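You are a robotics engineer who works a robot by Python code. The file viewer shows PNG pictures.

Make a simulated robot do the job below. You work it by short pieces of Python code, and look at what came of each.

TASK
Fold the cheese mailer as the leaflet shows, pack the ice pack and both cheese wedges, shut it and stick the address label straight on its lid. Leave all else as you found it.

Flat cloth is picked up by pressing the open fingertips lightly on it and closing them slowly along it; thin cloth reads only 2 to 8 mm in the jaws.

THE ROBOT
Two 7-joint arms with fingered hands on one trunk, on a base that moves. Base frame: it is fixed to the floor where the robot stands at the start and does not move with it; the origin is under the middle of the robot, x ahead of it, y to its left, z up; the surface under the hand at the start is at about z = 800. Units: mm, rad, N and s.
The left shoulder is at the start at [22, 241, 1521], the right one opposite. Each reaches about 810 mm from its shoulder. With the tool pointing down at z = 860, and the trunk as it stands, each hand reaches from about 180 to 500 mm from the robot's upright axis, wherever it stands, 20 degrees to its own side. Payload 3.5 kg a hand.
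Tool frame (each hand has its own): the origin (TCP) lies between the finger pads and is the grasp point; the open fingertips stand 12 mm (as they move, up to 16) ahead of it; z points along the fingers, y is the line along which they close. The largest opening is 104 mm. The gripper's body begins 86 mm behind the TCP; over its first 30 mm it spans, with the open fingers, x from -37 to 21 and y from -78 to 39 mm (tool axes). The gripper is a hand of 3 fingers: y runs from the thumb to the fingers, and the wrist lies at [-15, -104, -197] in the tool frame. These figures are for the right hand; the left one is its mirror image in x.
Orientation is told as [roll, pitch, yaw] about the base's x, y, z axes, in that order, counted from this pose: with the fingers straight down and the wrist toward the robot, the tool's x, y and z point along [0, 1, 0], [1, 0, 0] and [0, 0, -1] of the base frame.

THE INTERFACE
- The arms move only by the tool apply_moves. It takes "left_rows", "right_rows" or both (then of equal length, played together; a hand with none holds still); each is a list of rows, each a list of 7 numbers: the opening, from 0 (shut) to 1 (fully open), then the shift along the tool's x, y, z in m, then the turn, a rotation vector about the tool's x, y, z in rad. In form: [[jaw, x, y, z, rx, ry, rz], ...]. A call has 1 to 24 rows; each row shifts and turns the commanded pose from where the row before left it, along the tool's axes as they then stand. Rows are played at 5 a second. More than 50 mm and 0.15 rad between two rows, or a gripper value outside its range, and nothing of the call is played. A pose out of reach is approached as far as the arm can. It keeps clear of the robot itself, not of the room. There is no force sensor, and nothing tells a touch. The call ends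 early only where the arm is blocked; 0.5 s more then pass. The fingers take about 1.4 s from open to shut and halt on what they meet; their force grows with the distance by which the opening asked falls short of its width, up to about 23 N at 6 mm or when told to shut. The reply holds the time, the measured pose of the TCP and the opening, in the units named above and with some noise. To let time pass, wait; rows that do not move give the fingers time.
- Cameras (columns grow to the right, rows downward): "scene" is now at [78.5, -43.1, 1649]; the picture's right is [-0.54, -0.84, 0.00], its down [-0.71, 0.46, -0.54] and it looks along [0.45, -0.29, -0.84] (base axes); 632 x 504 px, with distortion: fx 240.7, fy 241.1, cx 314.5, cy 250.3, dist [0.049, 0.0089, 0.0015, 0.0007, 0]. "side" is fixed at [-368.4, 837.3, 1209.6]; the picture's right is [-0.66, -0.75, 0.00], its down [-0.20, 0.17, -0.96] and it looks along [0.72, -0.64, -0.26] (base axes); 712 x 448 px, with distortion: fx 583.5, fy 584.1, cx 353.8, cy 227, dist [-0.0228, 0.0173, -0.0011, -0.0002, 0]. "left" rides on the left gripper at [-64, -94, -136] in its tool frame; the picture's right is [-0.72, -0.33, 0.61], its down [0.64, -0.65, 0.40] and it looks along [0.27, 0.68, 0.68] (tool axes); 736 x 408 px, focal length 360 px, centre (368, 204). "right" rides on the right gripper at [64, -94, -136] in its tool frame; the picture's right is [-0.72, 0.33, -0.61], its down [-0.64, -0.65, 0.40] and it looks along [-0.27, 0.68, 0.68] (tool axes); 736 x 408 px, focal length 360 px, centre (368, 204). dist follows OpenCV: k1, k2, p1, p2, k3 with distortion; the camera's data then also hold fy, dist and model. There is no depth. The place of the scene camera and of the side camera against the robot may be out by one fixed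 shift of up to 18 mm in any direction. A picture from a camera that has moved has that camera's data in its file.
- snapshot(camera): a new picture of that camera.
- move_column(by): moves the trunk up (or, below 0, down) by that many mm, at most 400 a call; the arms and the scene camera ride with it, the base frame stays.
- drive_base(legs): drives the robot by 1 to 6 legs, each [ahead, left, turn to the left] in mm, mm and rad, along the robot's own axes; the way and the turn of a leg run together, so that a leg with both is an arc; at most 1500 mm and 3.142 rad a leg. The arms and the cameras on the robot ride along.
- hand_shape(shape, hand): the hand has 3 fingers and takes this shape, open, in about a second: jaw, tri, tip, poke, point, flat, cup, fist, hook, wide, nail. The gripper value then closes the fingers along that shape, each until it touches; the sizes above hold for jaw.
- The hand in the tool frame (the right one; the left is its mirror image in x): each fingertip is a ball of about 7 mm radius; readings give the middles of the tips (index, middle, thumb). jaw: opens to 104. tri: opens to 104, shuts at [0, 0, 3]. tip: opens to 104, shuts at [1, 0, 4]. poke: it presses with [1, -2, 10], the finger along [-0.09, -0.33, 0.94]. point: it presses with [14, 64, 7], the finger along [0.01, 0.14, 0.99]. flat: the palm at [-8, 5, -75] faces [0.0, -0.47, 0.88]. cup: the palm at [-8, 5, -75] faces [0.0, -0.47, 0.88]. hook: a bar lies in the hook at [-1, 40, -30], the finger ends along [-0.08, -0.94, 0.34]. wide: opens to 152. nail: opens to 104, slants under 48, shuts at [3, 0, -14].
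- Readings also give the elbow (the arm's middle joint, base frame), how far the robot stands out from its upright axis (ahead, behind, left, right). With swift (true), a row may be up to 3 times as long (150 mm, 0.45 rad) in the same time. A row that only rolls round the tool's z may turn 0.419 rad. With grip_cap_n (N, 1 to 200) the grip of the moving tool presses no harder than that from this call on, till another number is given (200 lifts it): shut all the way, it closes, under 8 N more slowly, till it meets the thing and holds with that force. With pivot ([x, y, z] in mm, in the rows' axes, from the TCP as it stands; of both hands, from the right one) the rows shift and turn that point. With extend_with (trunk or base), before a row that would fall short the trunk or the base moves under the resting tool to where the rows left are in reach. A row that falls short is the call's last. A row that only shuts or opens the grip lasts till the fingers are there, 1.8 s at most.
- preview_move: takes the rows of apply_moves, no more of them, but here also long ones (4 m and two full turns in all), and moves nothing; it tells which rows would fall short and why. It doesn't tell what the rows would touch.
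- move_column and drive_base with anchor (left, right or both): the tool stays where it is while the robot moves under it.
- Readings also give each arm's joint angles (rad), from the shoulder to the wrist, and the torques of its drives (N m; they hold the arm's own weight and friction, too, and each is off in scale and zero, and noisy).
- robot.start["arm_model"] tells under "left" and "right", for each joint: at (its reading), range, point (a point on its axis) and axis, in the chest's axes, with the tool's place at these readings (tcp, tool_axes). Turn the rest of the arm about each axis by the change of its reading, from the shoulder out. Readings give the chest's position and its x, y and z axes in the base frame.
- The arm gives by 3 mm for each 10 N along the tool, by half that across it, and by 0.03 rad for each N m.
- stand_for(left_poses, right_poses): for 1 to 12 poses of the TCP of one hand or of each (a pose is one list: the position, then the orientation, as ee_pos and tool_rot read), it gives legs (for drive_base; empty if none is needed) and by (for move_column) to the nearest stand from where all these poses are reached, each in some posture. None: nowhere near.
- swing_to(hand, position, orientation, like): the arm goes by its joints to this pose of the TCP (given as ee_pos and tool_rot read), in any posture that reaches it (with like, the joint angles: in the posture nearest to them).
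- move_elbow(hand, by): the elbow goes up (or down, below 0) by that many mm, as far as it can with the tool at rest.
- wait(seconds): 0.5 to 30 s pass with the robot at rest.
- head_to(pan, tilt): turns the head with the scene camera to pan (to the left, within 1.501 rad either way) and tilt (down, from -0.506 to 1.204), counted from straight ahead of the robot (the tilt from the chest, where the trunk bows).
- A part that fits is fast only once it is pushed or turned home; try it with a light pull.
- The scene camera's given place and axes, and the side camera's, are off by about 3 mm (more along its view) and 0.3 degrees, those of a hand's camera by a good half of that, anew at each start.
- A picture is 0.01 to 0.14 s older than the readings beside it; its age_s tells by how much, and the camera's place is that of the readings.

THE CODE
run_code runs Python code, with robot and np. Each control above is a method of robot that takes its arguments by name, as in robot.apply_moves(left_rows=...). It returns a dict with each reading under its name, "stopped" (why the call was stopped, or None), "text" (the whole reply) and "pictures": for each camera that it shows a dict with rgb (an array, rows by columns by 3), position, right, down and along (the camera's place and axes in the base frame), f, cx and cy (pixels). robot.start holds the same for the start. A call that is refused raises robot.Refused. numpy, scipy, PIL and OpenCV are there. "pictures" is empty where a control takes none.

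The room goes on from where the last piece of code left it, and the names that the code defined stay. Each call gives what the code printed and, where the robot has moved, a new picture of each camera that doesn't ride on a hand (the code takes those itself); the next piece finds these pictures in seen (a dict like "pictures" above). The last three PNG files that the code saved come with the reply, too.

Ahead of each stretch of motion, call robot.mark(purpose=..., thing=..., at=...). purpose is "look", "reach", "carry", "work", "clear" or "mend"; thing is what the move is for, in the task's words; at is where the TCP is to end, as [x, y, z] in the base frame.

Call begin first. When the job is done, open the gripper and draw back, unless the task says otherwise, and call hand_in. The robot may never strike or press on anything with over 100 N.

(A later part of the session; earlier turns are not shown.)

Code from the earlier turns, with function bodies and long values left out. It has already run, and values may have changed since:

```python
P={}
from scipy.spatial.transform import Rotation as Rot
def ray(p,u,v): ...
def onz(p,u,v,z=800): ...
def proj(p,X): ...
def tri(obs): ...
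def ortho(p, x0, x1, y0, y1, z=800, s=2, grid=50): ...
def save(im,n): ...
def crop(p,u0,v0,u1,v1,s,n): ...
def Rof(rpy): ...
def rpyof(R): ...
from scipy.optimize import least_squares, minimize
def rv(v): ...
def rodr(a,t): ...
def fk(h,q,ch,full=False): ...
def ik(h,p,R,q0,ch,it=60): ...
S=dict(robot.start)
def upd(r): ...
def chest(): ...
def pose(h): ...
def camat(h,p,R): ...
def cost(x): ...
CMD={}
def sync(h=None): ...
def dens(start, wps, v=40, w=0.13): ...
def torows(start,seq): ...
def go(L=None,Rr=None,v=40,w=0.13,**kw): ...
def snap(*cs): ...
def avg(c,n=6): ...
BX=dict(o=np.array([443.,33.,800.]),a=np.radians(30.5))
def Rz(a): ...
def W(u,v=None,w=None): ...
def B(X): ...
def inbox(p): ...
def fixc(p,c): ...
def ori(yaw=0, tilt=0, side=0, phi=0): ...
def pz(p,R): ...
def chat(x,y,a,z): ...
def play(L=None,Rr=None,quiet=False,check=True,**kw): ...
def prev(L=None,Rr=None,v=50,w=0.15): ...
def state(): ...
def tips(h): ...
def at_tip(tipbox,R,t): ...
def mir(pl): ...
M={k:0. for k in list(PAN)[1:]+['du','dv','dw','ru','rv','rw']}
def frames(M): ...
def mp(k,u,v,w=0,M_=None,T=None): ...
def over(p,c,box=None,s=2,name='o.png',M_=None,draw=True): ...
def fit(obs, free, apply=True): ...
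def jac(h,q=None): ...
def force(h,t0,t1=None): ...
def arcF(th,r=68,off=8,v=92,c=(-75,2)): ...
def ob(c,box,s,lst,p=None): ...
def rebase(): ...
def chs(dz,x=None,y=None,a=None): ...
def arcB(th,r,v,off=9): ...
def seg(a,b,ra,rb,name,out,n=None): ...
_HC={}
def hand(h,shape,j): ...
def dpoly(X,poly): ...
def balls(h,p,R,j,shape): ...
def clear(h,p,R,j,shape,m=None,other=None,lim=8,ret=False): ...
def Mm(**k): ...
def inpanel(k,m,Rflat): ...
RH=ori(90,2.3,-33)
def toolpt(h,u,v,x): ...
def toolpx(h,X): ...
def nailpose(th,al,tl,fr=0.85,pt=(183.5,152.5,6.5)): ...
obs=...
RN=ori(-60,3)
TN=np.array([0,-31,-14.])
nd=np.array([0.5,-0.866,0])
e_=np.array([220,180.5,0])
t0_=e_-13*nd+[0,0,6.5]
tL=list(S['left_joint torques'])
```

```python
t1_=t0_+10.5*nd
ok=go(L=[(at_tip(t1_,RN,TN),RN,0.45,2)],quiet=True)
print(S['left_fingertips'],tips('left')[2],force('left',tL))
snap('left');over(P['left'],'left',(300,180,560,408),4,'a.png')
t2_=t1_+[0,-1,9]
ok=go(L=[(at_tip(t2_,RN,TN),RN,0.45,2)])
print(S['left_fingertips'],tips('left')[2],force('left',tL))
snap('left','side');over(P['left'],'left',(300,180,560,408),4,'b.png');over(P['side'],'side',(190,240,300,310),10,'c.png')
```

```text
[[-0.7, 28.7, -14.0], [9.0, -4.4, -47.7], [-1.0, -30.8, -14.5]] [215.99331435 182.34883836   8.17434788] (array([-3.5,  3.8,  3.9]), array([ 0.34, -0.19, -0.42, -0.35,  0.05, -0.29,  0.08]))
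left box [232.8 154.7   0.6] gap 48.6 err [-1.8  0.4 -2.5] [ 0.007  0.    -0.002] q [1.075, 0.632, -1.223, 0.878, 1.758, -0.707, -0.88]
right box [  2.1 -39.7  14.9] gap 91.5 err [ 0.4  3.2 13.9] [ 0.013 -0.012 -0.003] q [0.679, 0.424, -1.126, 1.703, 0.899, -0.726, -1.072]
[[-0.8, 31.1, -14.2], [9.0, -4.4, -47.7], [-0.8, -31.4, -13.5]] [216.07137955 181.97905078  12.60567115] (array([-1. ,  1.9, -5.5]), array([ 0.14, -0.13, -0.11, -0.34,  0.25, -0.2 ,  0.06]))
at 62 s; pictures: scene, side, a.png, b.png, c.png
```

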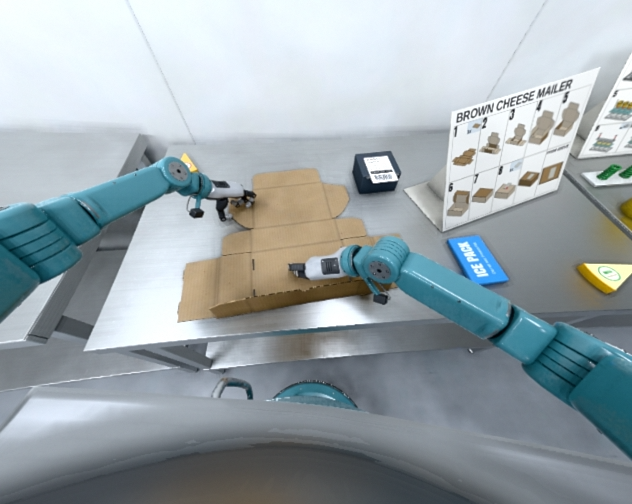

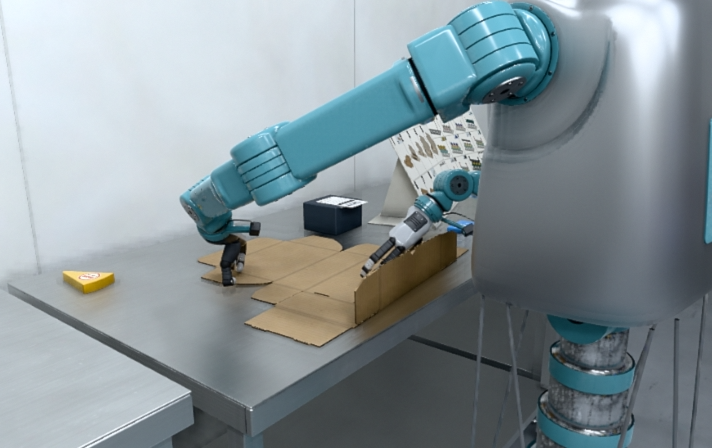

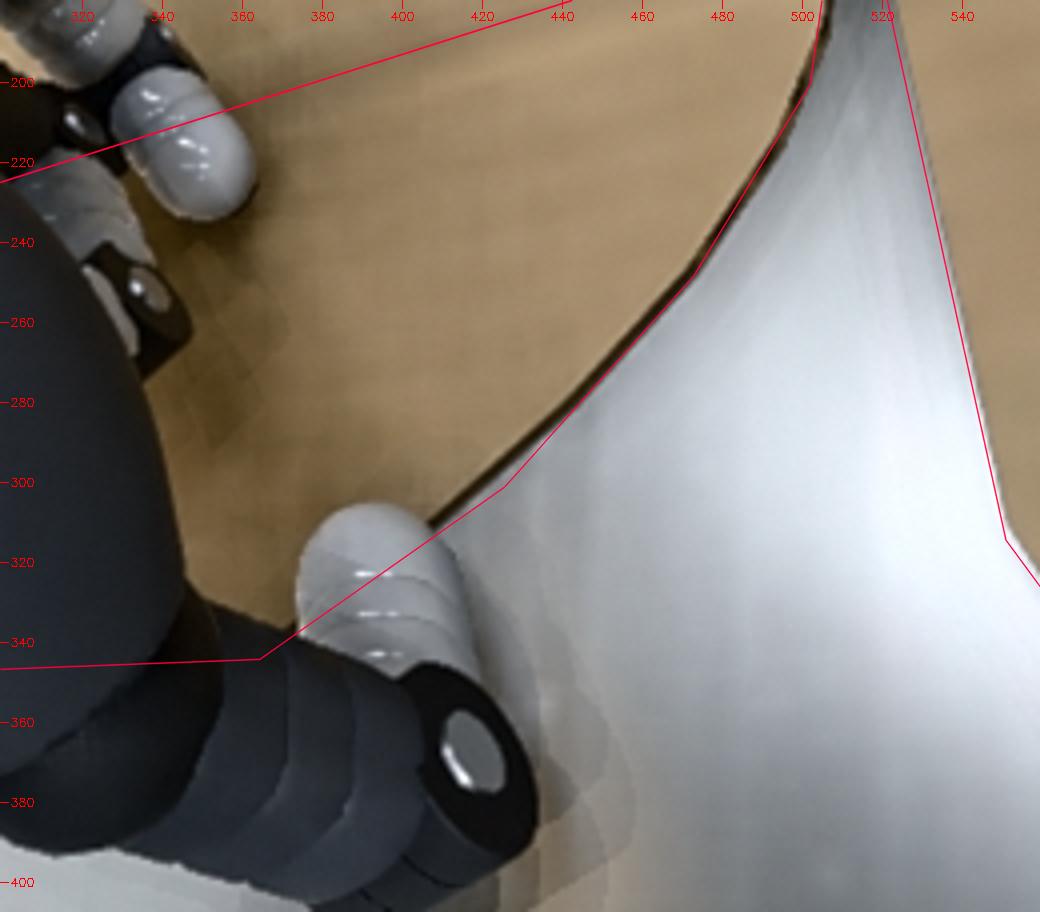

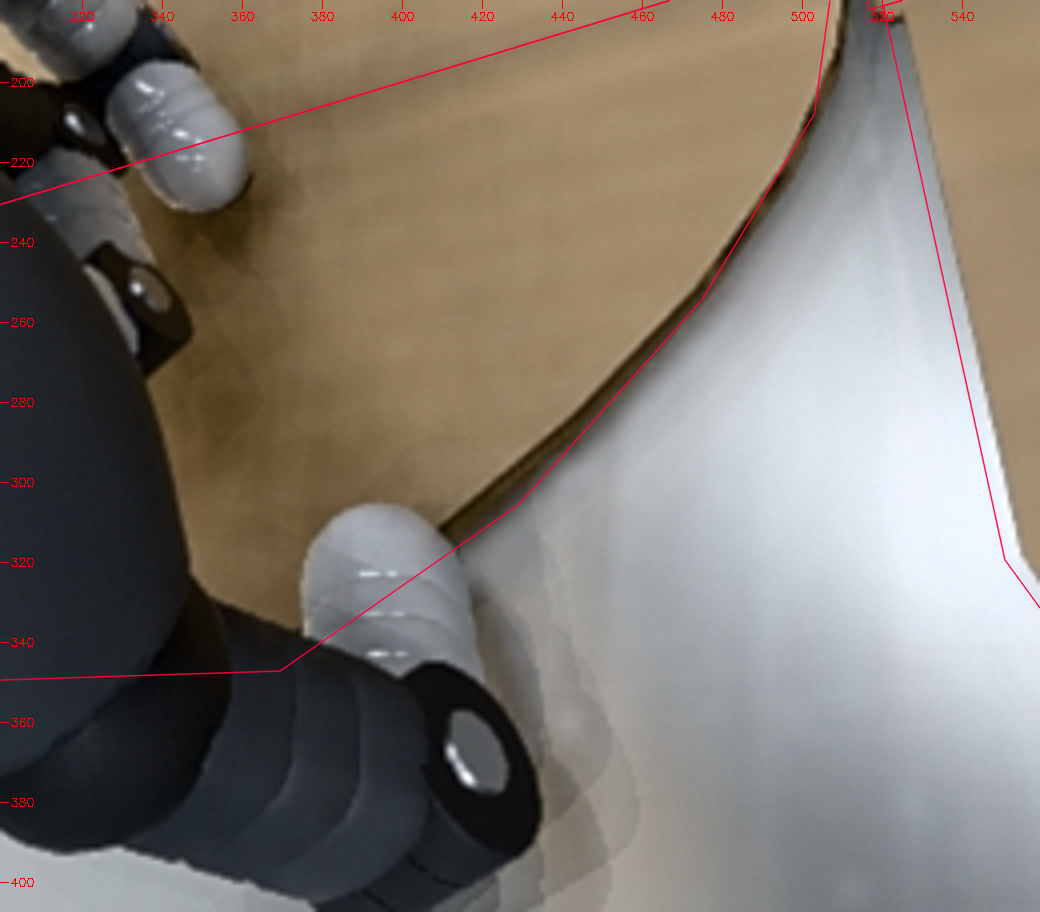

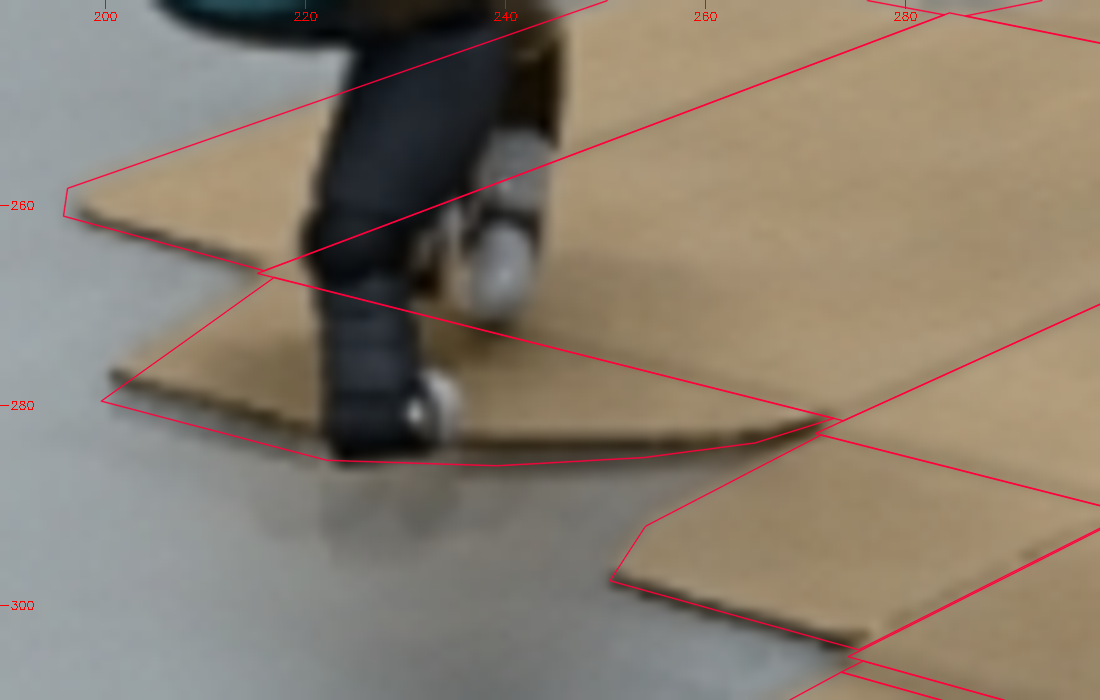

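```python
TC=TN+[0,4.3,6.3]
def flap(al,r=63.2,fr=0.55):
    a=np.radians(al);R=Rz(BX['a'])@rv([a*fr-np.radians(7)*fr,0,0])@Rz(-BX['a'])@RN
    return at_tip([221,115+r*np.cos(a),1+r*np.sin(a)],R,TC),R
robot.mark(purpose='work',thing='lift the lid side flap',at=list(map(float,flap(50)[0])))
ok=go(L=[(*flap(a),0.45,1) for a in(13,20,27,34)])
print(S['left_fingertips'],tips('left')[2])
M.update(DL=33,dv=-1.5)
snap('left','side');over(P['left'],'left',(300,180,560,408),4,'b.png');over(P['side'],'side',(180,210,320,310),8,'c.png')
```

```text
left box [233.4 145.8  21.9] gap 46.2 err [-1.1 -0.6 -2.4] [ 0.001  0.    -0.002] q [1.241, 0.595, -1.433, 0.988, 1.419, -0.799, -0.468]
right box [  2.3 -39.7  14.9] gap 91.7 err [ 0.5  3.2 13.9] [ 0.013 -0.012 -0.003] q [0.679, 0.424, -1.126, 1.703, 0.899, -0.726, -1.072]
[[-1.0, 30.1, -14.1], [9.0, -4.4, -47.7], [-2.1, -31.1, -15.3]] [215.69215332 167.93469224  41.92575967]
at 63 s; pictures: scene, side, b.png, c.png
```

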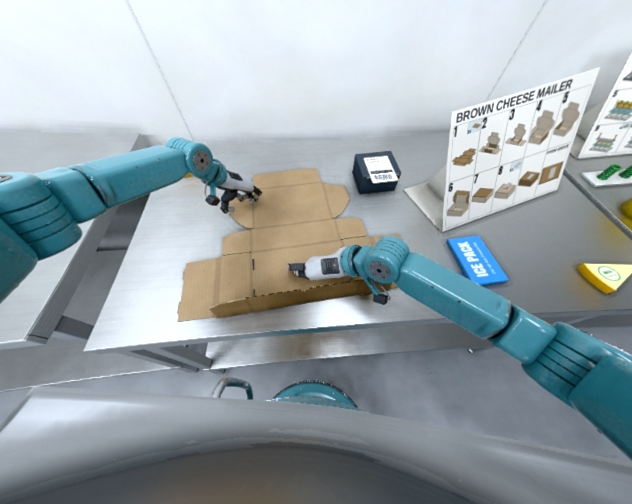

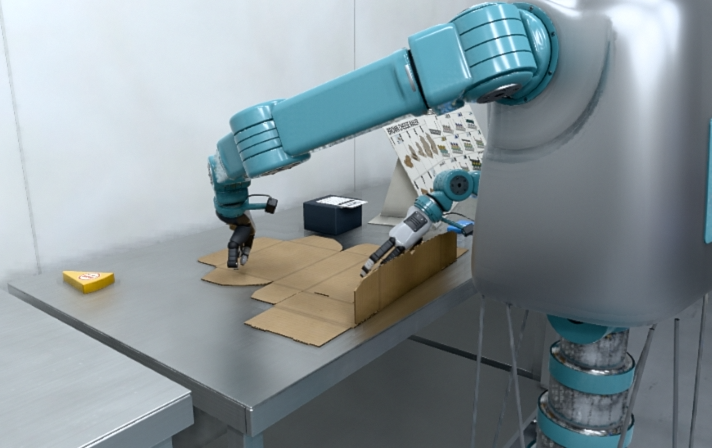

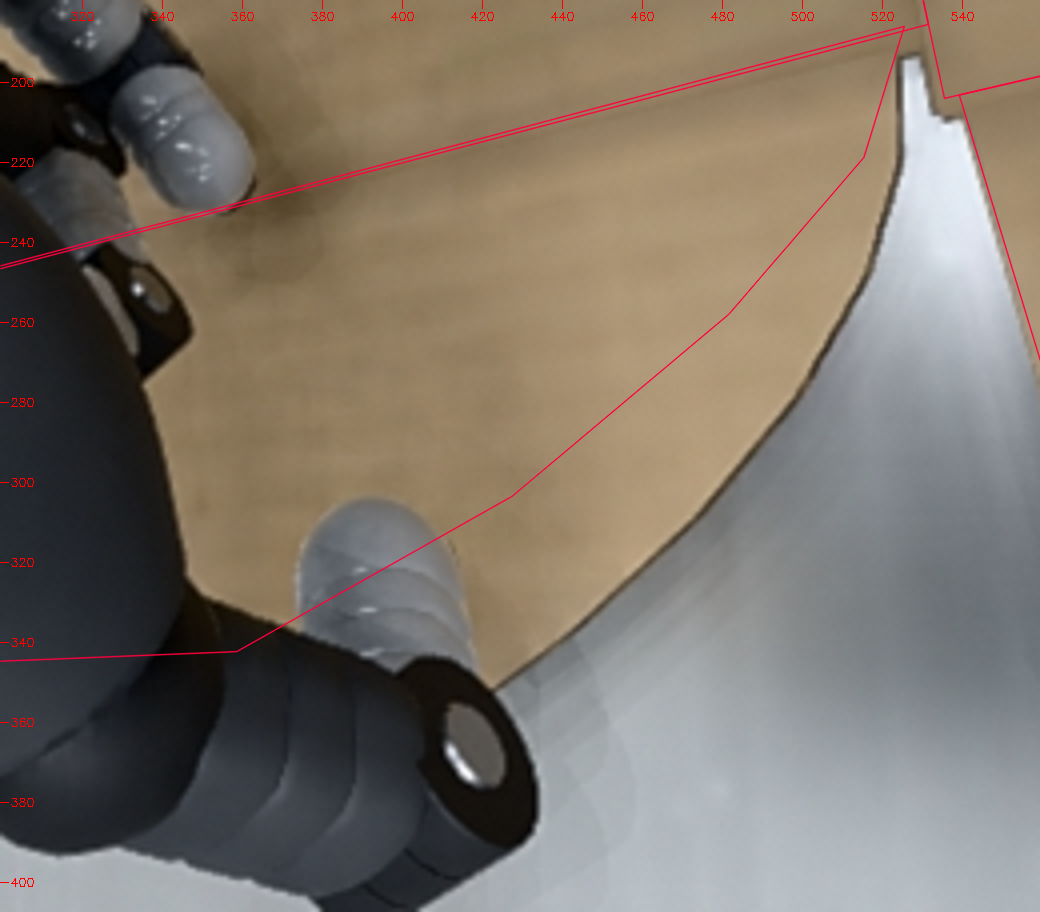

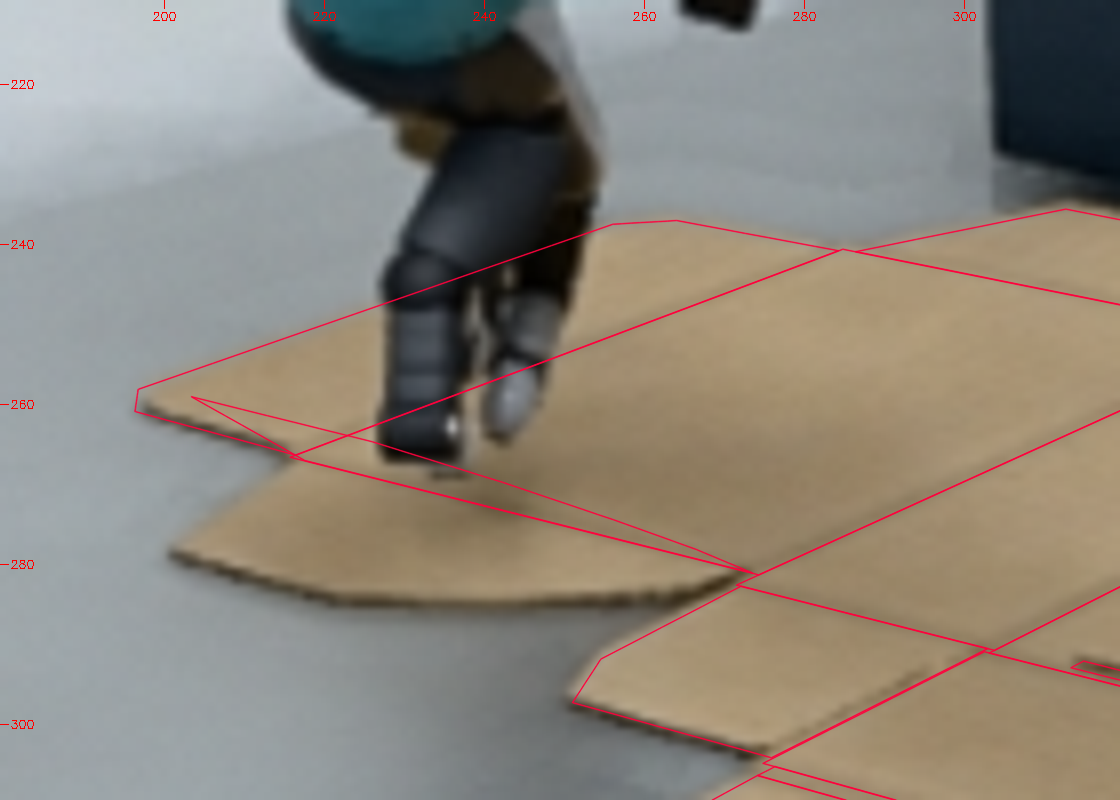

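```python
M.update(DL=0,dv=0)
_HC.clear()
def hand(h,shape,j):
    key=(h,shape,round(j,2))
    if key in _HC:return _HC[key]
    o=[];g=52*j+7;zt=2;dy=9;dz=-19
    if shape=='nail' and j<0.66:
        g=np.interp(j,[0,.42,.52,.66],[8,29.7,34.5,41.5]);zt=np.interp(j,[.42,.52,.66],[-15,-10,1]);dy=np.interp(j,[.42,.52,.66],[20,18,10]);dz=np.interp(j,[.42,.52,.66],[-3,-11.5,-19])
    fx=[('idx',6),('mid',-11)] if shape=='jaw' else [('idx',0)]
    for nm,x in fx:
        tip=[x,g,zt+1];dip=[x,g+dy*.85,zt+1+dz*.85];pip=[x,0.6*(g+dy*.85)+22,-39];mcp=[x*1.2,34,-72]
        o.append((nm+'tip',np.array(tip,float),7));seg(np.add(tip,dip)/2,dip,7,8,nm,o);seg(dip,pip,8,9,nm,o);seg(pip,mcp,9,10,nm,o)
    if shape=='nail':
        seg([-11,34,-72],[-11,38,-32],10,9,'curl',o);seg([-11,38,-32],[-10,12,-30],9,8,'curl',o);seg([-10,12,-30],[-9,-4,-47],8,7,'curl',o)
    tip=[0,-g,zt];ip=[0,-g-dy,zt+dz];mc=[0,-(0.55*(g+dy)+24),-54]
    o.append(('thtip',np.array(tip,float),7));seg(np.add(tip,ip)/2,ip,7.3,9.4,'th',o);seg(ip,mc,9.4,11,'th',o);seg(mc,[0,-45,-92],12,21,'th',o)
    for x in(4,-14):seg([x,24,-85],[x-6,-55,-135],17,24,'palm',o)
    seg([-14,-70,-152],[-15,-104,-197],32,45,'wrist',o)
    seg([10,-95,-165],[64,-94,-136],8,8,'cam',o);o.append(('cam',np.array([64,-94,-136.]),21))
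    nm=np.array([a for a,b,c in o]);X=np.array([b for a,b,c in o]);r=np.array([c for a,b,c in o],float)
    if h=='left':X=X*[-1,1,1]
    _HC[key]=(nm,X,r);return _HC[key]
def tipof(h,shape,j,name):
    nm,X,r=hand(h,shape,j);return X[list(nm).index(name)]
HOLD=('right',W(2,-40,13),RH,1,'jaw')
def optpush(th,shape,j,tipn,x0,lidb=0,xprev=None,wp=1.0):
    m=Mm(B=th,lid=lidb);T=frames(m);tt=tipof('left',shape,j,tipn)
    sh=chest()[0]+chest()[1]@[20,240.5,0]
    def mk(x):
        R=ori(x[2],x[3],x[4],x[5]);k='B' if x[0]<80.5 else 'lid'
        return at_tip(mp(k,84+x[0],x[1],-8.2,T=T),R,tt),R
    def res(x):
        p,R=mk(x);nm,D=clear('left',p,R,j,shape,m,HOLD,ret=True);r=[]
        body=~np.char.endswith(nm,'tip')
        for k,d in D.items():
            if k in('B','lid','DL'): r.append(np.where(body,np.maximum(0,2.5-d),np.maximum(0,-d))*(0.7 if k=='DL' else 1))
            elif k=='other': r.append(np.maximum(0,15-d))
            elif k in('table','BL','FL','F','T','L','L2'): r.append(np.maximum(0,(8 if k!='BL' else 5)-d))
        wr=p+R@[15,-104,-197];ax=R@[0,0.605,0.796];fa=(wr-sh)/np.linalg.norm(wr-sh)
        r.append([max(0,np.linalg.norm(wr-sh)-555)*0.5,max(0,np.degrees(np.arccos(ax@fa))-80)*0.5,(x[0]-74)*0.12,max(0,x[1]-114)*0.35,max(0,106-x[1])*0.3])
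        r.append(0.012*(x[2:]-np.array(x0[2:])))
        if xprev is not None: r.append(wp*2*Rot.from_matrix(R@mk(xprev)[1].T).as_rotvec())
        return np.concatenate(r)
    o=least_squares(res,x0,x_scale=[10,10,10,10,10,10],diff_step=None,max_nfev=40)
    p,R=mk(o.x);return o.x,o.cost,p,R,m
import time
for shape,j,tipn,x0 in[('jaw',0.8,'thtip',[82,125,-85,50,0,20]),('nail',0.52,'thtip',[82,125,-85,35,0,20]),('jaw',0.8,'midtip',[85,125,0,0,-65,0])]:
    print(shape,j,tipn);xp=None;q=np.array(S['left_joint angles']);t_=time.time()
    for th in(25,45,70,95,118,136):
        x,c,p,R,m=optpush(th,shape,j,tipn,x0 if xp is None else xp+[0,0,0,0,0,15*(tipn=='thtip')],min(0,122-th),xp);xp=x
        q,e,ea=ik('left',p,R,q,chest(),150)
        print(th,np.round(x),round(c,1),clear('left',p,R,j,shape,m,HOLD,lim=3),round(e),np.round(q,1))
    print(time.time()-t_)
```

```text
jaw 0.8 thtip
25 [ 92. 139. -71.  49.  -6.  -4.] 51.8 {'th-DL': -2, 'thtip-DL': 0} 0 [ 0.7  0.5 -0.5  0.8  2.4 -1.1 -1.7]
45 [ 89. 138. -66.  49. -14.  -6.] 48.5 {'th-DL': -1, 'midtip-lid': 0, 'thtip-DL': 0} 0 [ 0.7  0.6 -0.5  1.   2.4 -1.1 -1.5]
70 [ 87. 140. -72.  44.  -9.  19.] 50.6 {'midtip-lid': 0, 'th-DL': 0, 'thtip-DL': 1} 0 [ 0.4  0.8 -0.4  1.5  2.3 -0.8 -1.8]
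95 [ 88. 141. -68.  34.   7.  47.] 91.5 {'midtip-lid': -6, 'mid-lid': -3, 'th-DL': -2, 'idxtip-lid': 0, 'thtip-DL': 1} 0 [-0.1  0.5 -0.1  1.9  2.2 -0.5 -2.6]
118 [ 86. 142. -78.  31.   5.  64.] 100.0 {'midtip-lid': -7, 'mid-lid': -3, 'th-DL': 0, 'thtip-DL': 2} 0 [-0.3  0.4 -0.   1.9  2.1 -0.7 -2.9]
136 [137. 120. -84.  15.   7.  82.] 128.4 {'th-DL': -7, 'midtip-lid': -6, 'mid-lid': -3, 'idxtip-lid': -1, 'thtip-DL': 0, 'thtip-lid': 1, 'th-lid': 2, 'idx-other': 23} 24 [-0.5  0.4 -0.2  2.2  1.6 -0.2 -2.9]
1.7961437702178955
nail 0.52 thtip
25 [ 95. 127. -77.  47.  -3.  11.] 20.8 {'th-DL': -1, 'thtip-DL': 0} 0 [ 0.7  0.5 -0.5  0.8  2.3 -1.1 -2. ]
45 [ 90. 128. -87.  41.  -3.  34.] 21.6 {'th-DL': -1, 'thtip-DL': 0} 0 [ 0.5  0.6 -0.5  1.2  2.2 -1.  -2.2]
70 [ 88. 128. -94.  42.  -0.  58.] 20.3 {'th-DL': -1, 'thtip-DL': 0} 0 [ 0.3  0.7 -0.4  1.5  2.2 -0.9 -2.6]
95 [  86.  127. -101.   45.    3.   84.] 19.7 {'th-DL': -1, 'thtip-DL': 0, 'thtip-B': 2} 0 [ 0.1  0.2  0.2  1.7  1.6 -1.3 -3. ]
118 [  71.  115. -113.   80.   -1.  125.] 1.6 {'thtip-B': 0, 'th-DL': 2} 14 [ 0.3  1.  -0.7  1.9  1.5 -0.9 -3. ]
136 [  69.  115. -108.   72.   -5.  115.] 1.0 {'thtip-B': 0, 'th-DL': 2} 33 [ 0.2  0.9 -0.5  1.8  1.7 -0.9 -3. ]
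1.9791240692138672
jaw 0.8 midtip
25 [ 84. 134.  -1.   4. -76.   4.] 44.7 {'mid-DL': -1, 'idxtip-DL': 0, 'idx-DL': 0, 'midtip-DL': 1, 'midtip-BL': 2} 0 [ 0.1  0.6 -0.3  1.3  2.6 -0.6 -0.8]
45 [ 85. 136.  14.  10. -71.   9.] 47.6 {'idxtip-DL': -2, 'mid-DL': -1, 'idx-DL': -1, 'midtip-DL': 0, 'midtip-BL': 3} 0 [-0.1  0.3 -0.1  1.6  2.5 -0.3 -1.1]
70 [ 84. 137.  17.  17. -66.  14.] 81.1 {'idxtip-DL': -6, 'idx-DL': -4, 'mid-DL': -1, 'midtip-DL': 1, 'midtip-BL': 2} 0 [-0.2  0.1  0.1  1.7  2.4 -0.4 -1.4]
95 [ 74. 114.  -7.   4. -75.   0.] 1.0 {'midtip-B': 0, 'idxtip-lid': 0, 'idxtip-DL': 2, 'idx-DL': 2, 'midtip-lid': 3} 0 [-0.1  0.8 -0.4  1.7  2.6 -0.4 -0.7]
118 [ 74. 114.  -7.   4. -75.   0.] 0.0 {'midtip-B': 0, 'midtip-lid': 2} 0 [-0.2  0.8 -0.3  1.8  2.6 -0.4 -0.7]
136 [ 73. 114. -12.   6. -76.   3.] 0.0 {'midtip-B': 0, 'midtip-lid': 3} 0 [-0.2  0.7 -0.3  1.7  2.6 -0.6 -0.8]
2.8058862686157227
at 63 s; pictures: none, as the robot has not moved
```

```python
def optpush(th,shape,j,tipn,x0,lidb=0,xref=None,wp=1.0,dl=0):
    m=Mm(B=th,lid=lidb,DL=dl);T=frames(m);tt=tipof('left',shape,j,tipn)
    sh=chest()[0]+chest()[1]@[20,240.5,0]
    def mk(x):
        R=ori(x[2],x[3],x[4]);k='B' if x[0]<80.5 else 'lid'
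        return at_tip(mp(k,84+x[0],x[1],-8.2-abs(x[5]),T=T),R,tt),R
    def res(x):
        p,R=mk(x);nm,D=clear('left',p,R,j,shape,m,HOLD,ret=True);r=[]
        _,X,rr=balls('left',p,R,j,shape)
        body=~np.char.endswith(nm,'tip');fing=np.char.startswith(nm,'idx')|np.char.startswith(nm,'mid')
        for k,d in D.items():
            if k in('B','lid','DL'):
                side=((X-T[k][1])@T[k][0])[:,2]
                d=np.where(fing&(side>0)&(d<0),d-2*side,d)
                r.append(np.where(body,np.maximum(0,2-d),np.maximum(0,-d))*(0.7 if k=='DL' else 1))
            elif k=='other': r.append(np.maximum(0,15-d))
            elif k in('table','BL','FL','F','T','L','L2'): r.append(np.maximum(0,(6 if k!='BL' else 4)-d))
        wr=p+R@[15,-104,-197];ax=R@[0,0.605,0.796];fa=(wr-sh)/np.linalg.norm(wr-sh)
        r.append([max(0,np.linalg.norm(wr-sh)-560)*0.5,max(0,np.degrees(np.arccos(ax@fa))-80)*0.5,(x[0]-74)*0.1,max(0,x[1]-114)*0.3,max(0,106-x[1])*0.3,0.05*x[5]])
        if xref is not None: r.append(wp*2*Rot.from_matrix(R@mk(xref)[1].T).as_rotvec())
        return np.concatenate(r)
    o=least_squares(res,x0,max_nfev=40)
    p,R=mk(o.x);return o.x,o.cost,p,R,m
rng=np.random.default_rng(0);xr=np.array([74,114,-7,4,-75,0.1])
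for j in(0.8,1.0):
  for th in(30,45,60,78):
    best=None
    for k in range(6):
        x0=xr+rng.normal(0,1,6)*[8,5,20,15,8,2]+[10,0,0,0,-5,0]
        a=optpush(th,'jaw',j,'idxtip',x0,0,xr)
        if best is None or a[1]<best[1]:best=a
    x,c,p,R,m=best
    print(j,th,np.round(x),round(c,1),clear('left',p,R,j,'jaw',m,HOLD,lim=4),'wrist',np.round(B(p+R@[15,-104,-197])))
```

```text
0.8 30 [ 76. 114. -21.   0. -78.   3.] 0.2 {'idx-DL': 2, 'idxtip-B': 3, 'idxtip-lid': 4, 'palm-BL': 4} wrist [ 83. 355.  52.]
0.8 45 [ 75. 114. -17.  -4. -71.   3.] 0.1 {'idx-DL': 2, 'idxtip-B': 3} wrist [ 60. 345. 102.]
0.8 60 [ 75. 114. -15.   2. -68.   1.] 0.1 {'idxtip-B': 1, 'idx-DL': 2, 'idxtip-lid': 3, 'palm-BL': 4} wrist [ 30. 341. 111.]
0.8 78 [ 75. 114. -12.   2. -69.  -1.] 0.0 {'idxtip-B': 1, 'idxtip-lid': 3, 'palm-BL': 4, 'mid-BL': 4} wrist [ -3. 335. 120.]
1.0 30 [ 77. 114. -23.  -7. -77.  -3.] 0.3 {'idx-DL': 2, 'idxtip-B': 3, 'palm-BL': 4} wrist [ 87. 360.  73.]
1.0 45 [ 75. 114. -23.   2. -71.   3.] 0.2 {'idx-DL': 2, 'idxtip-B': 3, 'palm-BL': 4} wrist [ 69. 358.  85.]
1.0 60 [ 75. 114. -19.   1. -68.   2.] 0.1 {'idxtip-B': 2, 'idx-DL': 2, 'idxtip-lid': 4, 'palm-BL': 4, 'mid-BL': 4} wrist [ 37. 350. 112.]
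1.0 78 [ 75. 114. -17.   2. -70.   3.] 0.1 {'idxtip-B': 3, 'palm-BL': 4, 'mid-BL': 4} wrist [ 11. 349. 116.]
at 63 s; pictures: none, as the robot has not moved
```

```python
def sweep(h,wps,shape,m=None,other=None,lim=6,v=20,w=0.07,start=None):
    out={}
    for i,(p,R,j) in enumerate(dens(start or CMD[h],wps,v,w)):
        for k,d in clear(h,p,R,j,shape,m,other,lim).items():
            if k not in out or d<out[k][0]: out[k]=(d,i)
    return dict(sorted(out.items(),key=lambda a:a[1]))
RG=ori(0,0,28)
Rw=[(W(2,-40,30),None,0.9,2),(W(-15,-20,100),ori(70,0,-15),0.6),(W(-70,30,112),ori(15,0,20),0.45),(W(-84,40,100),RG,0.45),(W(-84,40,60),RG,0.4,2)]
print(sweep('right',Rw,'jaw'))
RE=ori(-14,0,-82,-58);TI=tipof('left','jaw',0.8,'idxtip');print(TI)
pe=at_tip([190,235,30],RE,TI)
Lw=[(W(215,190,80),ori(-45,0,-20),0.6),(pe,RE,0.8)]
print(sweep('left',Lw,'jaw'),B(pe+RE@[15,-104,-197]))
prev(L=Lw,Rr=Rw)
```

```text
{'thtip-base': (3, 0), 'idxtip-base': (3, 0), 'thtip-table': (5, 0), 'idxtip-table': (5, 0)}
[-6.  48.6  3. ]
{'mid-table': (0, 35)} [143.27074805 466.92367663 118.06557347]
18 left hand would fall short: row 14, 16 (row 14: the arm is stretched; short by 7.0 mm and 0.14 rad; another posture of the arm reaches the last pose; with extend_with the robot looks for a place from which the rows are in reach)
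left fingertips at the last pose, as now bent (base frame): [[530.0, 360.0, 840.0], [502.0, 395.0, 858.0], [496.0, 366.0, 890.0]]
right fingertips at the last pose, as now bent (base frame): [[383.0, 102.0, 861.0], [393.0, 89.0, 853.0], [279.0, 65.0, 861.0]]
at 65 s; pictures: scene, side
```

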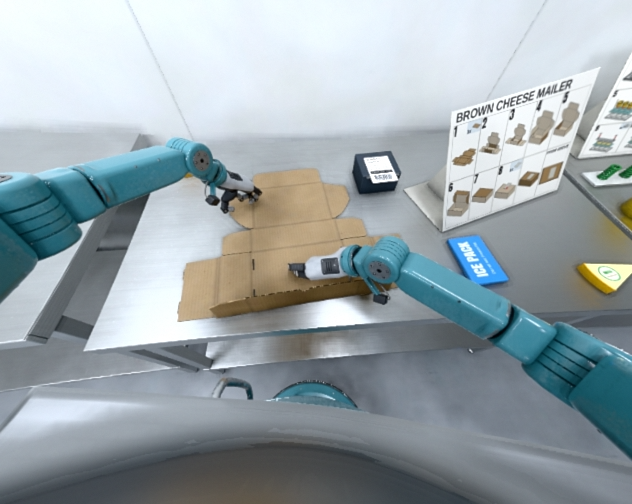

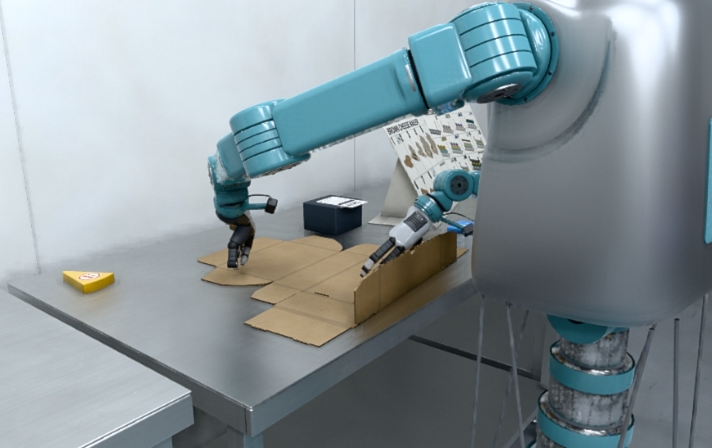

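```python
def zy(z,y):
    z=np.array(z,float);z/=np.linalg.norm(z);y=np.array(y,float);y=y-z*(y@z);y/=np.linalg.norm(y)
    return Rz(BX['a'])@np.array([np.cross(y,z),y,z]).T
def sideo(psi,eps,rho):
    a,e,r=np.radians([psi,eps,rho]);z=np.array([-np.sin(a)*np.cos(e),-np.cos(a)*np.cos(e),-np.sin(e)]);y0=np.array([np.cos(a),-np.sin(a),0]);dn=np.cross(y0,z)
    return zy(z,y0*np.cos(r)+dn*np.sin(r))
RE=sideo(8,8,55);pe=at_tip([185,228,30],RE,TI)
Lw=[(W(200,190,85),ori(-35,0,-25),0.6),(pe,RE,0.8)]
print(sweep('left',Lw,'jaw'),B(pe+RE@[15,-104,-197]))
prev(L=Lw,Rr=Rw)
for th,ps,ep,rho in[(-5,8,8,55),(10,10,10,48),(28,14,12,35),(45,16,15,20),(60,16,18,8),(80,14,18,0),(100,10,17,0),(120,10,16,0),(138,10,16,0)]:
    R=sideo(ps,ep,rho);m=Mm(B=th,lid=min(0,122-th),dw=max(0,28-th)*1.3)
    p=at_tip(mp('B',84+75,112,-9,m),R,TI)
    print(th,clear('left',p,R,0.8,'jaw',m,HOLD,lim=6),np.round(B(p+R@[15,-104,-197])),np.round(ik('left',p,R,[0.1,0.6,-0.3,1.3,2.4,-0.6,-0.3],chest(),150)[0],1))
```

```text
{} [106.66511228 423.13410962 169.69282239]
18 every row is in reach
left fingertips at the last pose, as now bent (base frame): [[525.0, 346.0, 844.0], [494.0, 372.0, 871.0], [491.0, 336.0, 894.0]]
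right fingertips at the last pose, as now bent (base frame): [[383.0, 102.0, 861.0], [393.0, 89.0, 853.0], [279.0, 65.0, 861.0]]
-5 {'mid-BL': -10, 'palm-BL': -8, 'idx-BL': -5, 'idxtip-B': 1, 'idx-DL': 2, 'idx-B': 3, 'idxtip-lid': 3, 'idx-lid': 4, 'idxtip-DL': 5} [ 80. 307. 168.] [ 0.9  1.  -1.3  1.5  2.2 -0.4  1.1]
10 {'mid-BL': -11, 'palm-BL': -4, 'idx-BL': -1, 'idxtip-B': 1, 'idx-B': 3, 'idxtip-lid': 3, 'idx-DL': 3, 'idx-lid': 4, 'idxtip-DL': 5} [ 75. 309. 161.] [ 0.8  1.  -1.2  1.5  2.2 -0.4  0.9]
28 {'mid-BL': -7, 'palm-BL': -4, 'idxtip-B': 1, 'idx-DL': 2, 'idxtip-lid': 3, 'idx-B': 4, 'idx-lid': 4, 'idx-BL': 5, 'idxtip-DL': 5, 'mid-table': 6} [ 65. 321. 139.] [ 0.6  0.9 -0.9  1.4  2.2 -0.5  0.5]
45 {'palm-BL': -1, 'mid-BL': 0, 'idxtip-B': 1, 'idxtip-lid': 3, 'idx-DL': 3, 'idx-B': 4, 'idx-lid': 5, 'idxtip-DL': 5, 'idx-BL': 6} [ 50. 331. 131.] [ 0.4  0.9 -0.7  1.5  2.2 -0.5  0.2]
60 {'idxtip-B': 1, 'palm-BL': 2, 'idxtip-lid': 3, 'mid-BL': 4, 'idx-DL': 4, 'idx-B': 5, 'idx-lid': 5, 'idxtip-DL': 5} [ 34. 337. 124.] [ 0.2  0.8 -0.5  1.5  2.2 -0.6 -0.1]
80 {'idxtip-B': 1, 'palm-BL': 2, 'idxtip-lid': 3, 'midtip-B': 5, 'mid-BL': 5, 'idxtip-DL': 5} [  5. 340. 115.] [ 0.1  0.8 -0.4  1.6  2.3 -0.6 -0.3]
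100 {'midtip-B': -1, 'idxtip-B': 1, 'palm-BL': 1, 'mid-BL': 1, 'midtip-BL': 2, 'idxtip-lid': 3, 'mid-B': 4, 'idxtip-DL': 5} [-36. 333. 115.] [-0.1  0.8 -0.3  1.7  2.3 -0.4 -0.3]
120 {'midtip-B': -6, 'mid-B': -1, 'mid-BL': -1, 'midtip-BL': 0, 'idxtip-B': 1, 'palm-BL': 2, 'idxtip-lid': 3, 'idxtip-DL': 5} [-62. 334. 105.] [-0.2  0.8 -0.3  1.8  2.3 -0.4 -0.4]
138 {'mid-B': -6, 'midtip-B': -5, 'mid-BL': -5, 'midtip-BL': 0, 'idxtip-B': 1, 'idxtip-lid': 3, 'palm-BL': 4, 'idxtip-DL': 4, 'th-FL': 6} [-82. 334.  93.] [-0.2  0.7 -0.2  1.8  2.3 -0.5 -0.4]
at 67 s; pictures: scene, side
```

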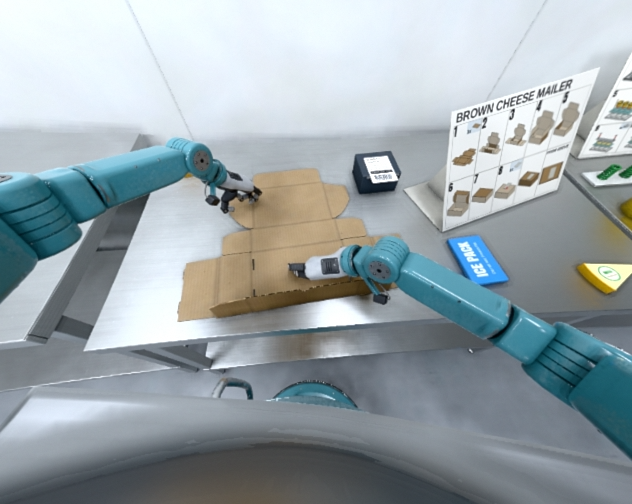

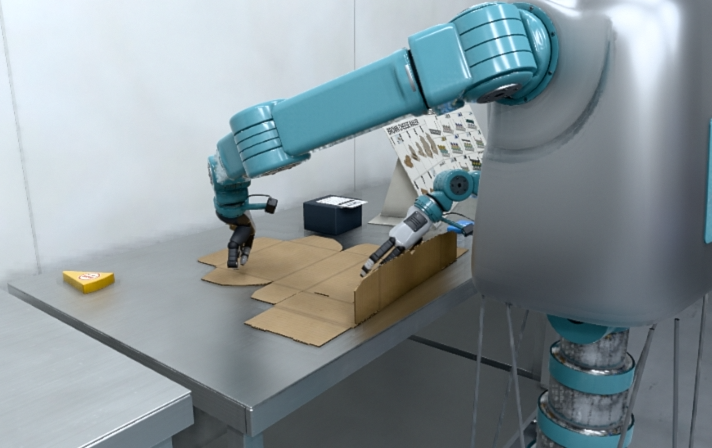

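```python
pe=at_tip([195,232,40],RE,TI)
Lw=[(W(200,190,85),ori(-35,0,-25),0.6),(pe,RE,0.9)]
robot.mark(purpose='reach',thing='front wall (right hand), notch by the back wall (left hand)',at=list(map(float,W(-84,40,60))))
ok=go(L=Lw,Rr=Rw[:-1],v=45,w=0.15)
if ok:
    upd(robot.hand_shape(shape='jaw',hand='left'));CMD['left'][2]=1.0
    snap('left','right');over(P['right'],'right',None,1.6,'a.png');over(P['left'],'left',None,1.6,'b.png');print(tips('left'),tips('right'))
```

```text
left box [160.7 234.6  75.3] gap 95.7 err [-1.5  0.1 -1.1] [ 0.006  0.004 -0.002] q [0.836, 1.08, -1.171, 1.171, 2.463, -0.796, 0.723]
right box [-84.4  40.8 102.4] gap 47.2 err [-0.4  0.8  2.4] [ 0.004  0.002 -0.002] q [0.311, 0.15, -0.92, 2.173, 0.129, -1.384, 0.934]
[[197.36390821 231.5543766   33.53563236]
 [180.85957139 234.97018614  27.15683065]
 [125.98783929 230.7708013  122.94241507]] [[ -55.05959025   48.35895875  101.59978178]
 [ -53.90383636   33.79329896   93.20717862]
 [-115.87644587   42.24897528  100.0003523 ]]
at 73 s; pictures: scene, side, a.png, b.png
```

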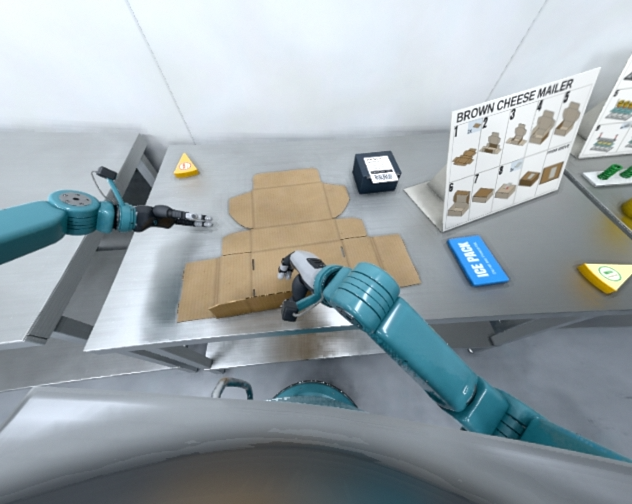

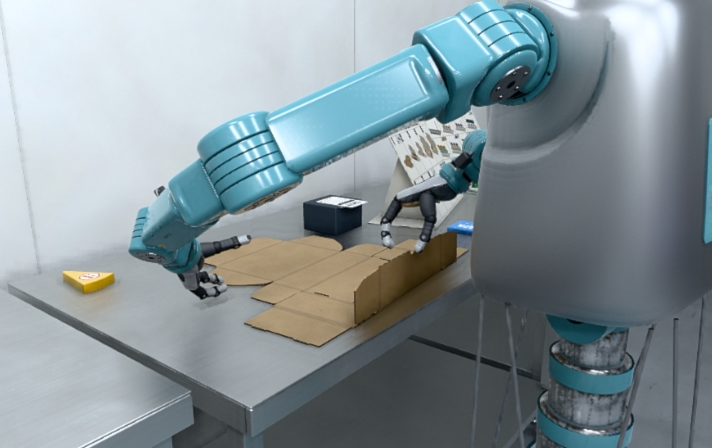

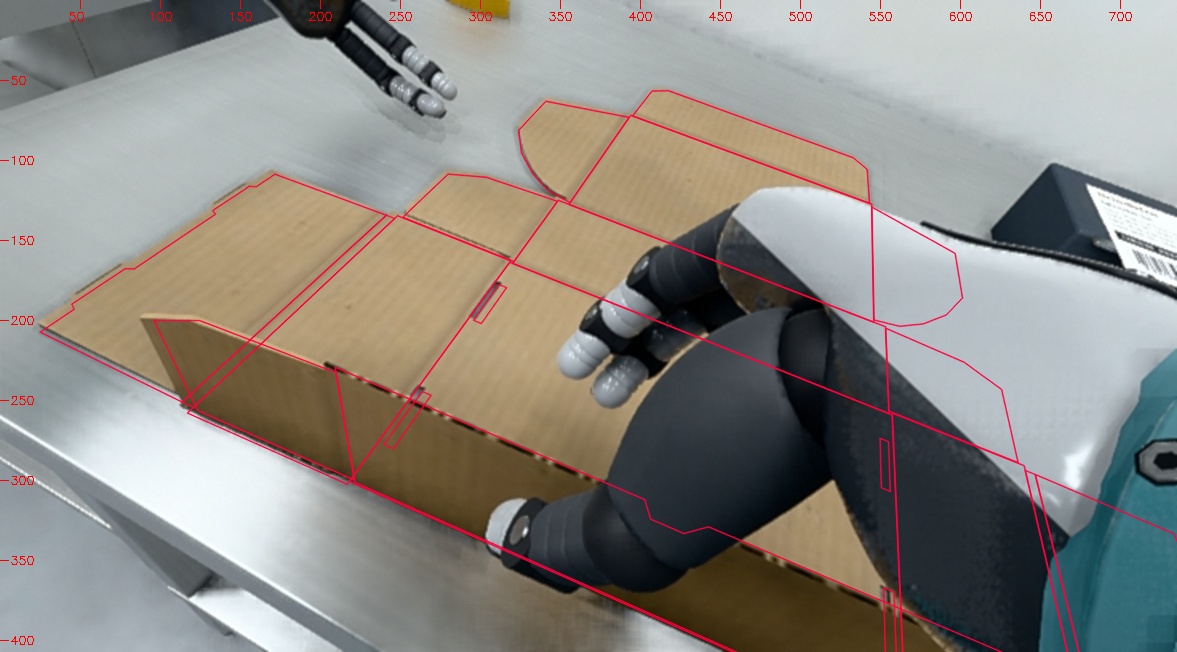

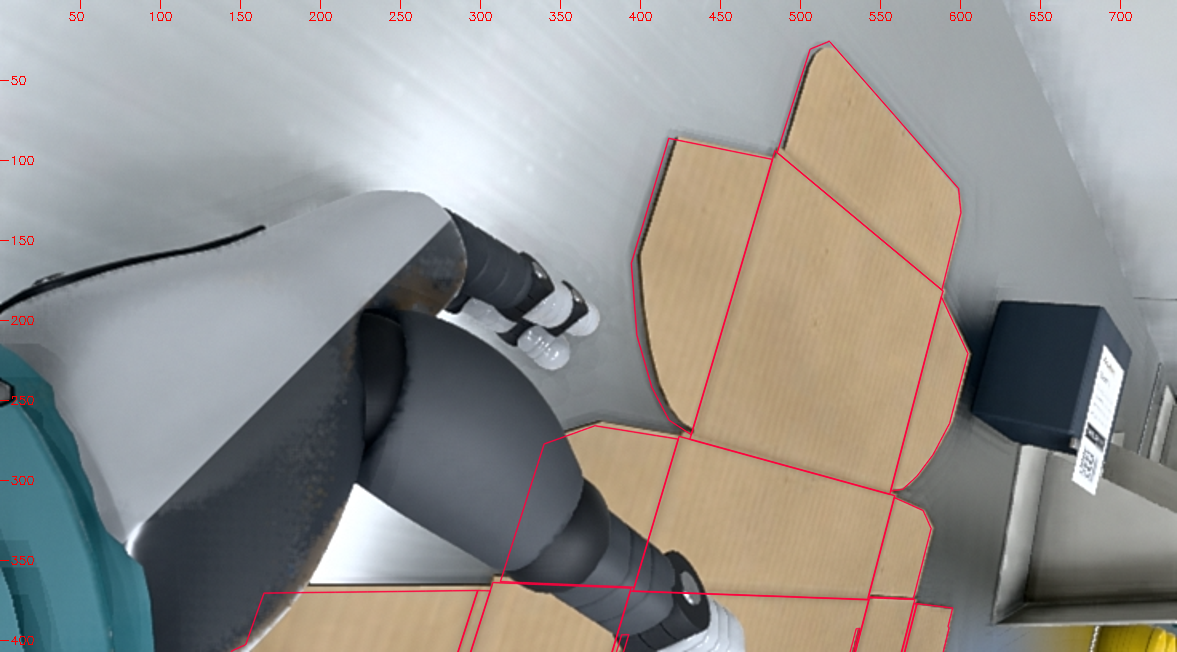

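```python
robot.mark(purpose='work',thing='pinch the front wall and tilt the blank up',at=list(map(float,W(-72,35,140))))
ok=go(Rr=[(W(-83,40,60),RG,0.25,2),(None,None,0.0,1)],grip_cap_n=15)
def brot(ru=0,rvv=0,rw=0): return Rz(BX['a'])@rv(np.radians([ru,rvv,rw]))@Rz(-BX['a'])
if ok:
    ok=go(Rr=[(W(-72,34,140),brot(10,7)@RG,0.0,6)])
    snap('left','right','scene','side')
    M.update(ru=10,rv=7,dw=63,du=3,dv=3,B=4,lid=4,DL=3)
    over(P['side'],'side',(130,130,480,370),4,'a.png');over(P['left'],'left',None,1.6,'b.png')
```

```text
left box [160.6 234.6  75.3] gap 98.0 err [-1.6  0.1 -1.1] [ 0.006  0.004 -0.002] q [0.836, 1.08, -1.171, 1.171, 2.463, -0.798, 0.723]
right box [-84.1  41.1  61.1] gap 0.0 err [-1.1  1.1  1.1] [ 0.004  0.002 -0.002] q [0.274, 0.192, -0.948, 2.079, 0.105, -1.232, 0.944]
left box [160.6 234.7  75.2] gap 98.0 err [-1.6  0.2 -1.2] [ 0.006  0.004 -0.002] q [0.836, 1.079, -1.171, 1.169, 2.463, -0.798, 0.721]
right box [-72.8  34.7 141.1] gap 0.0 err [-0.8  0.7  1.1] [0.005 0.001 0.   ] q [0.478, 0.223, -0.857, 2.171, 0.469, -1.389, 1.093]
at 77 s; pictures: scene, side, a.png, b.png
```

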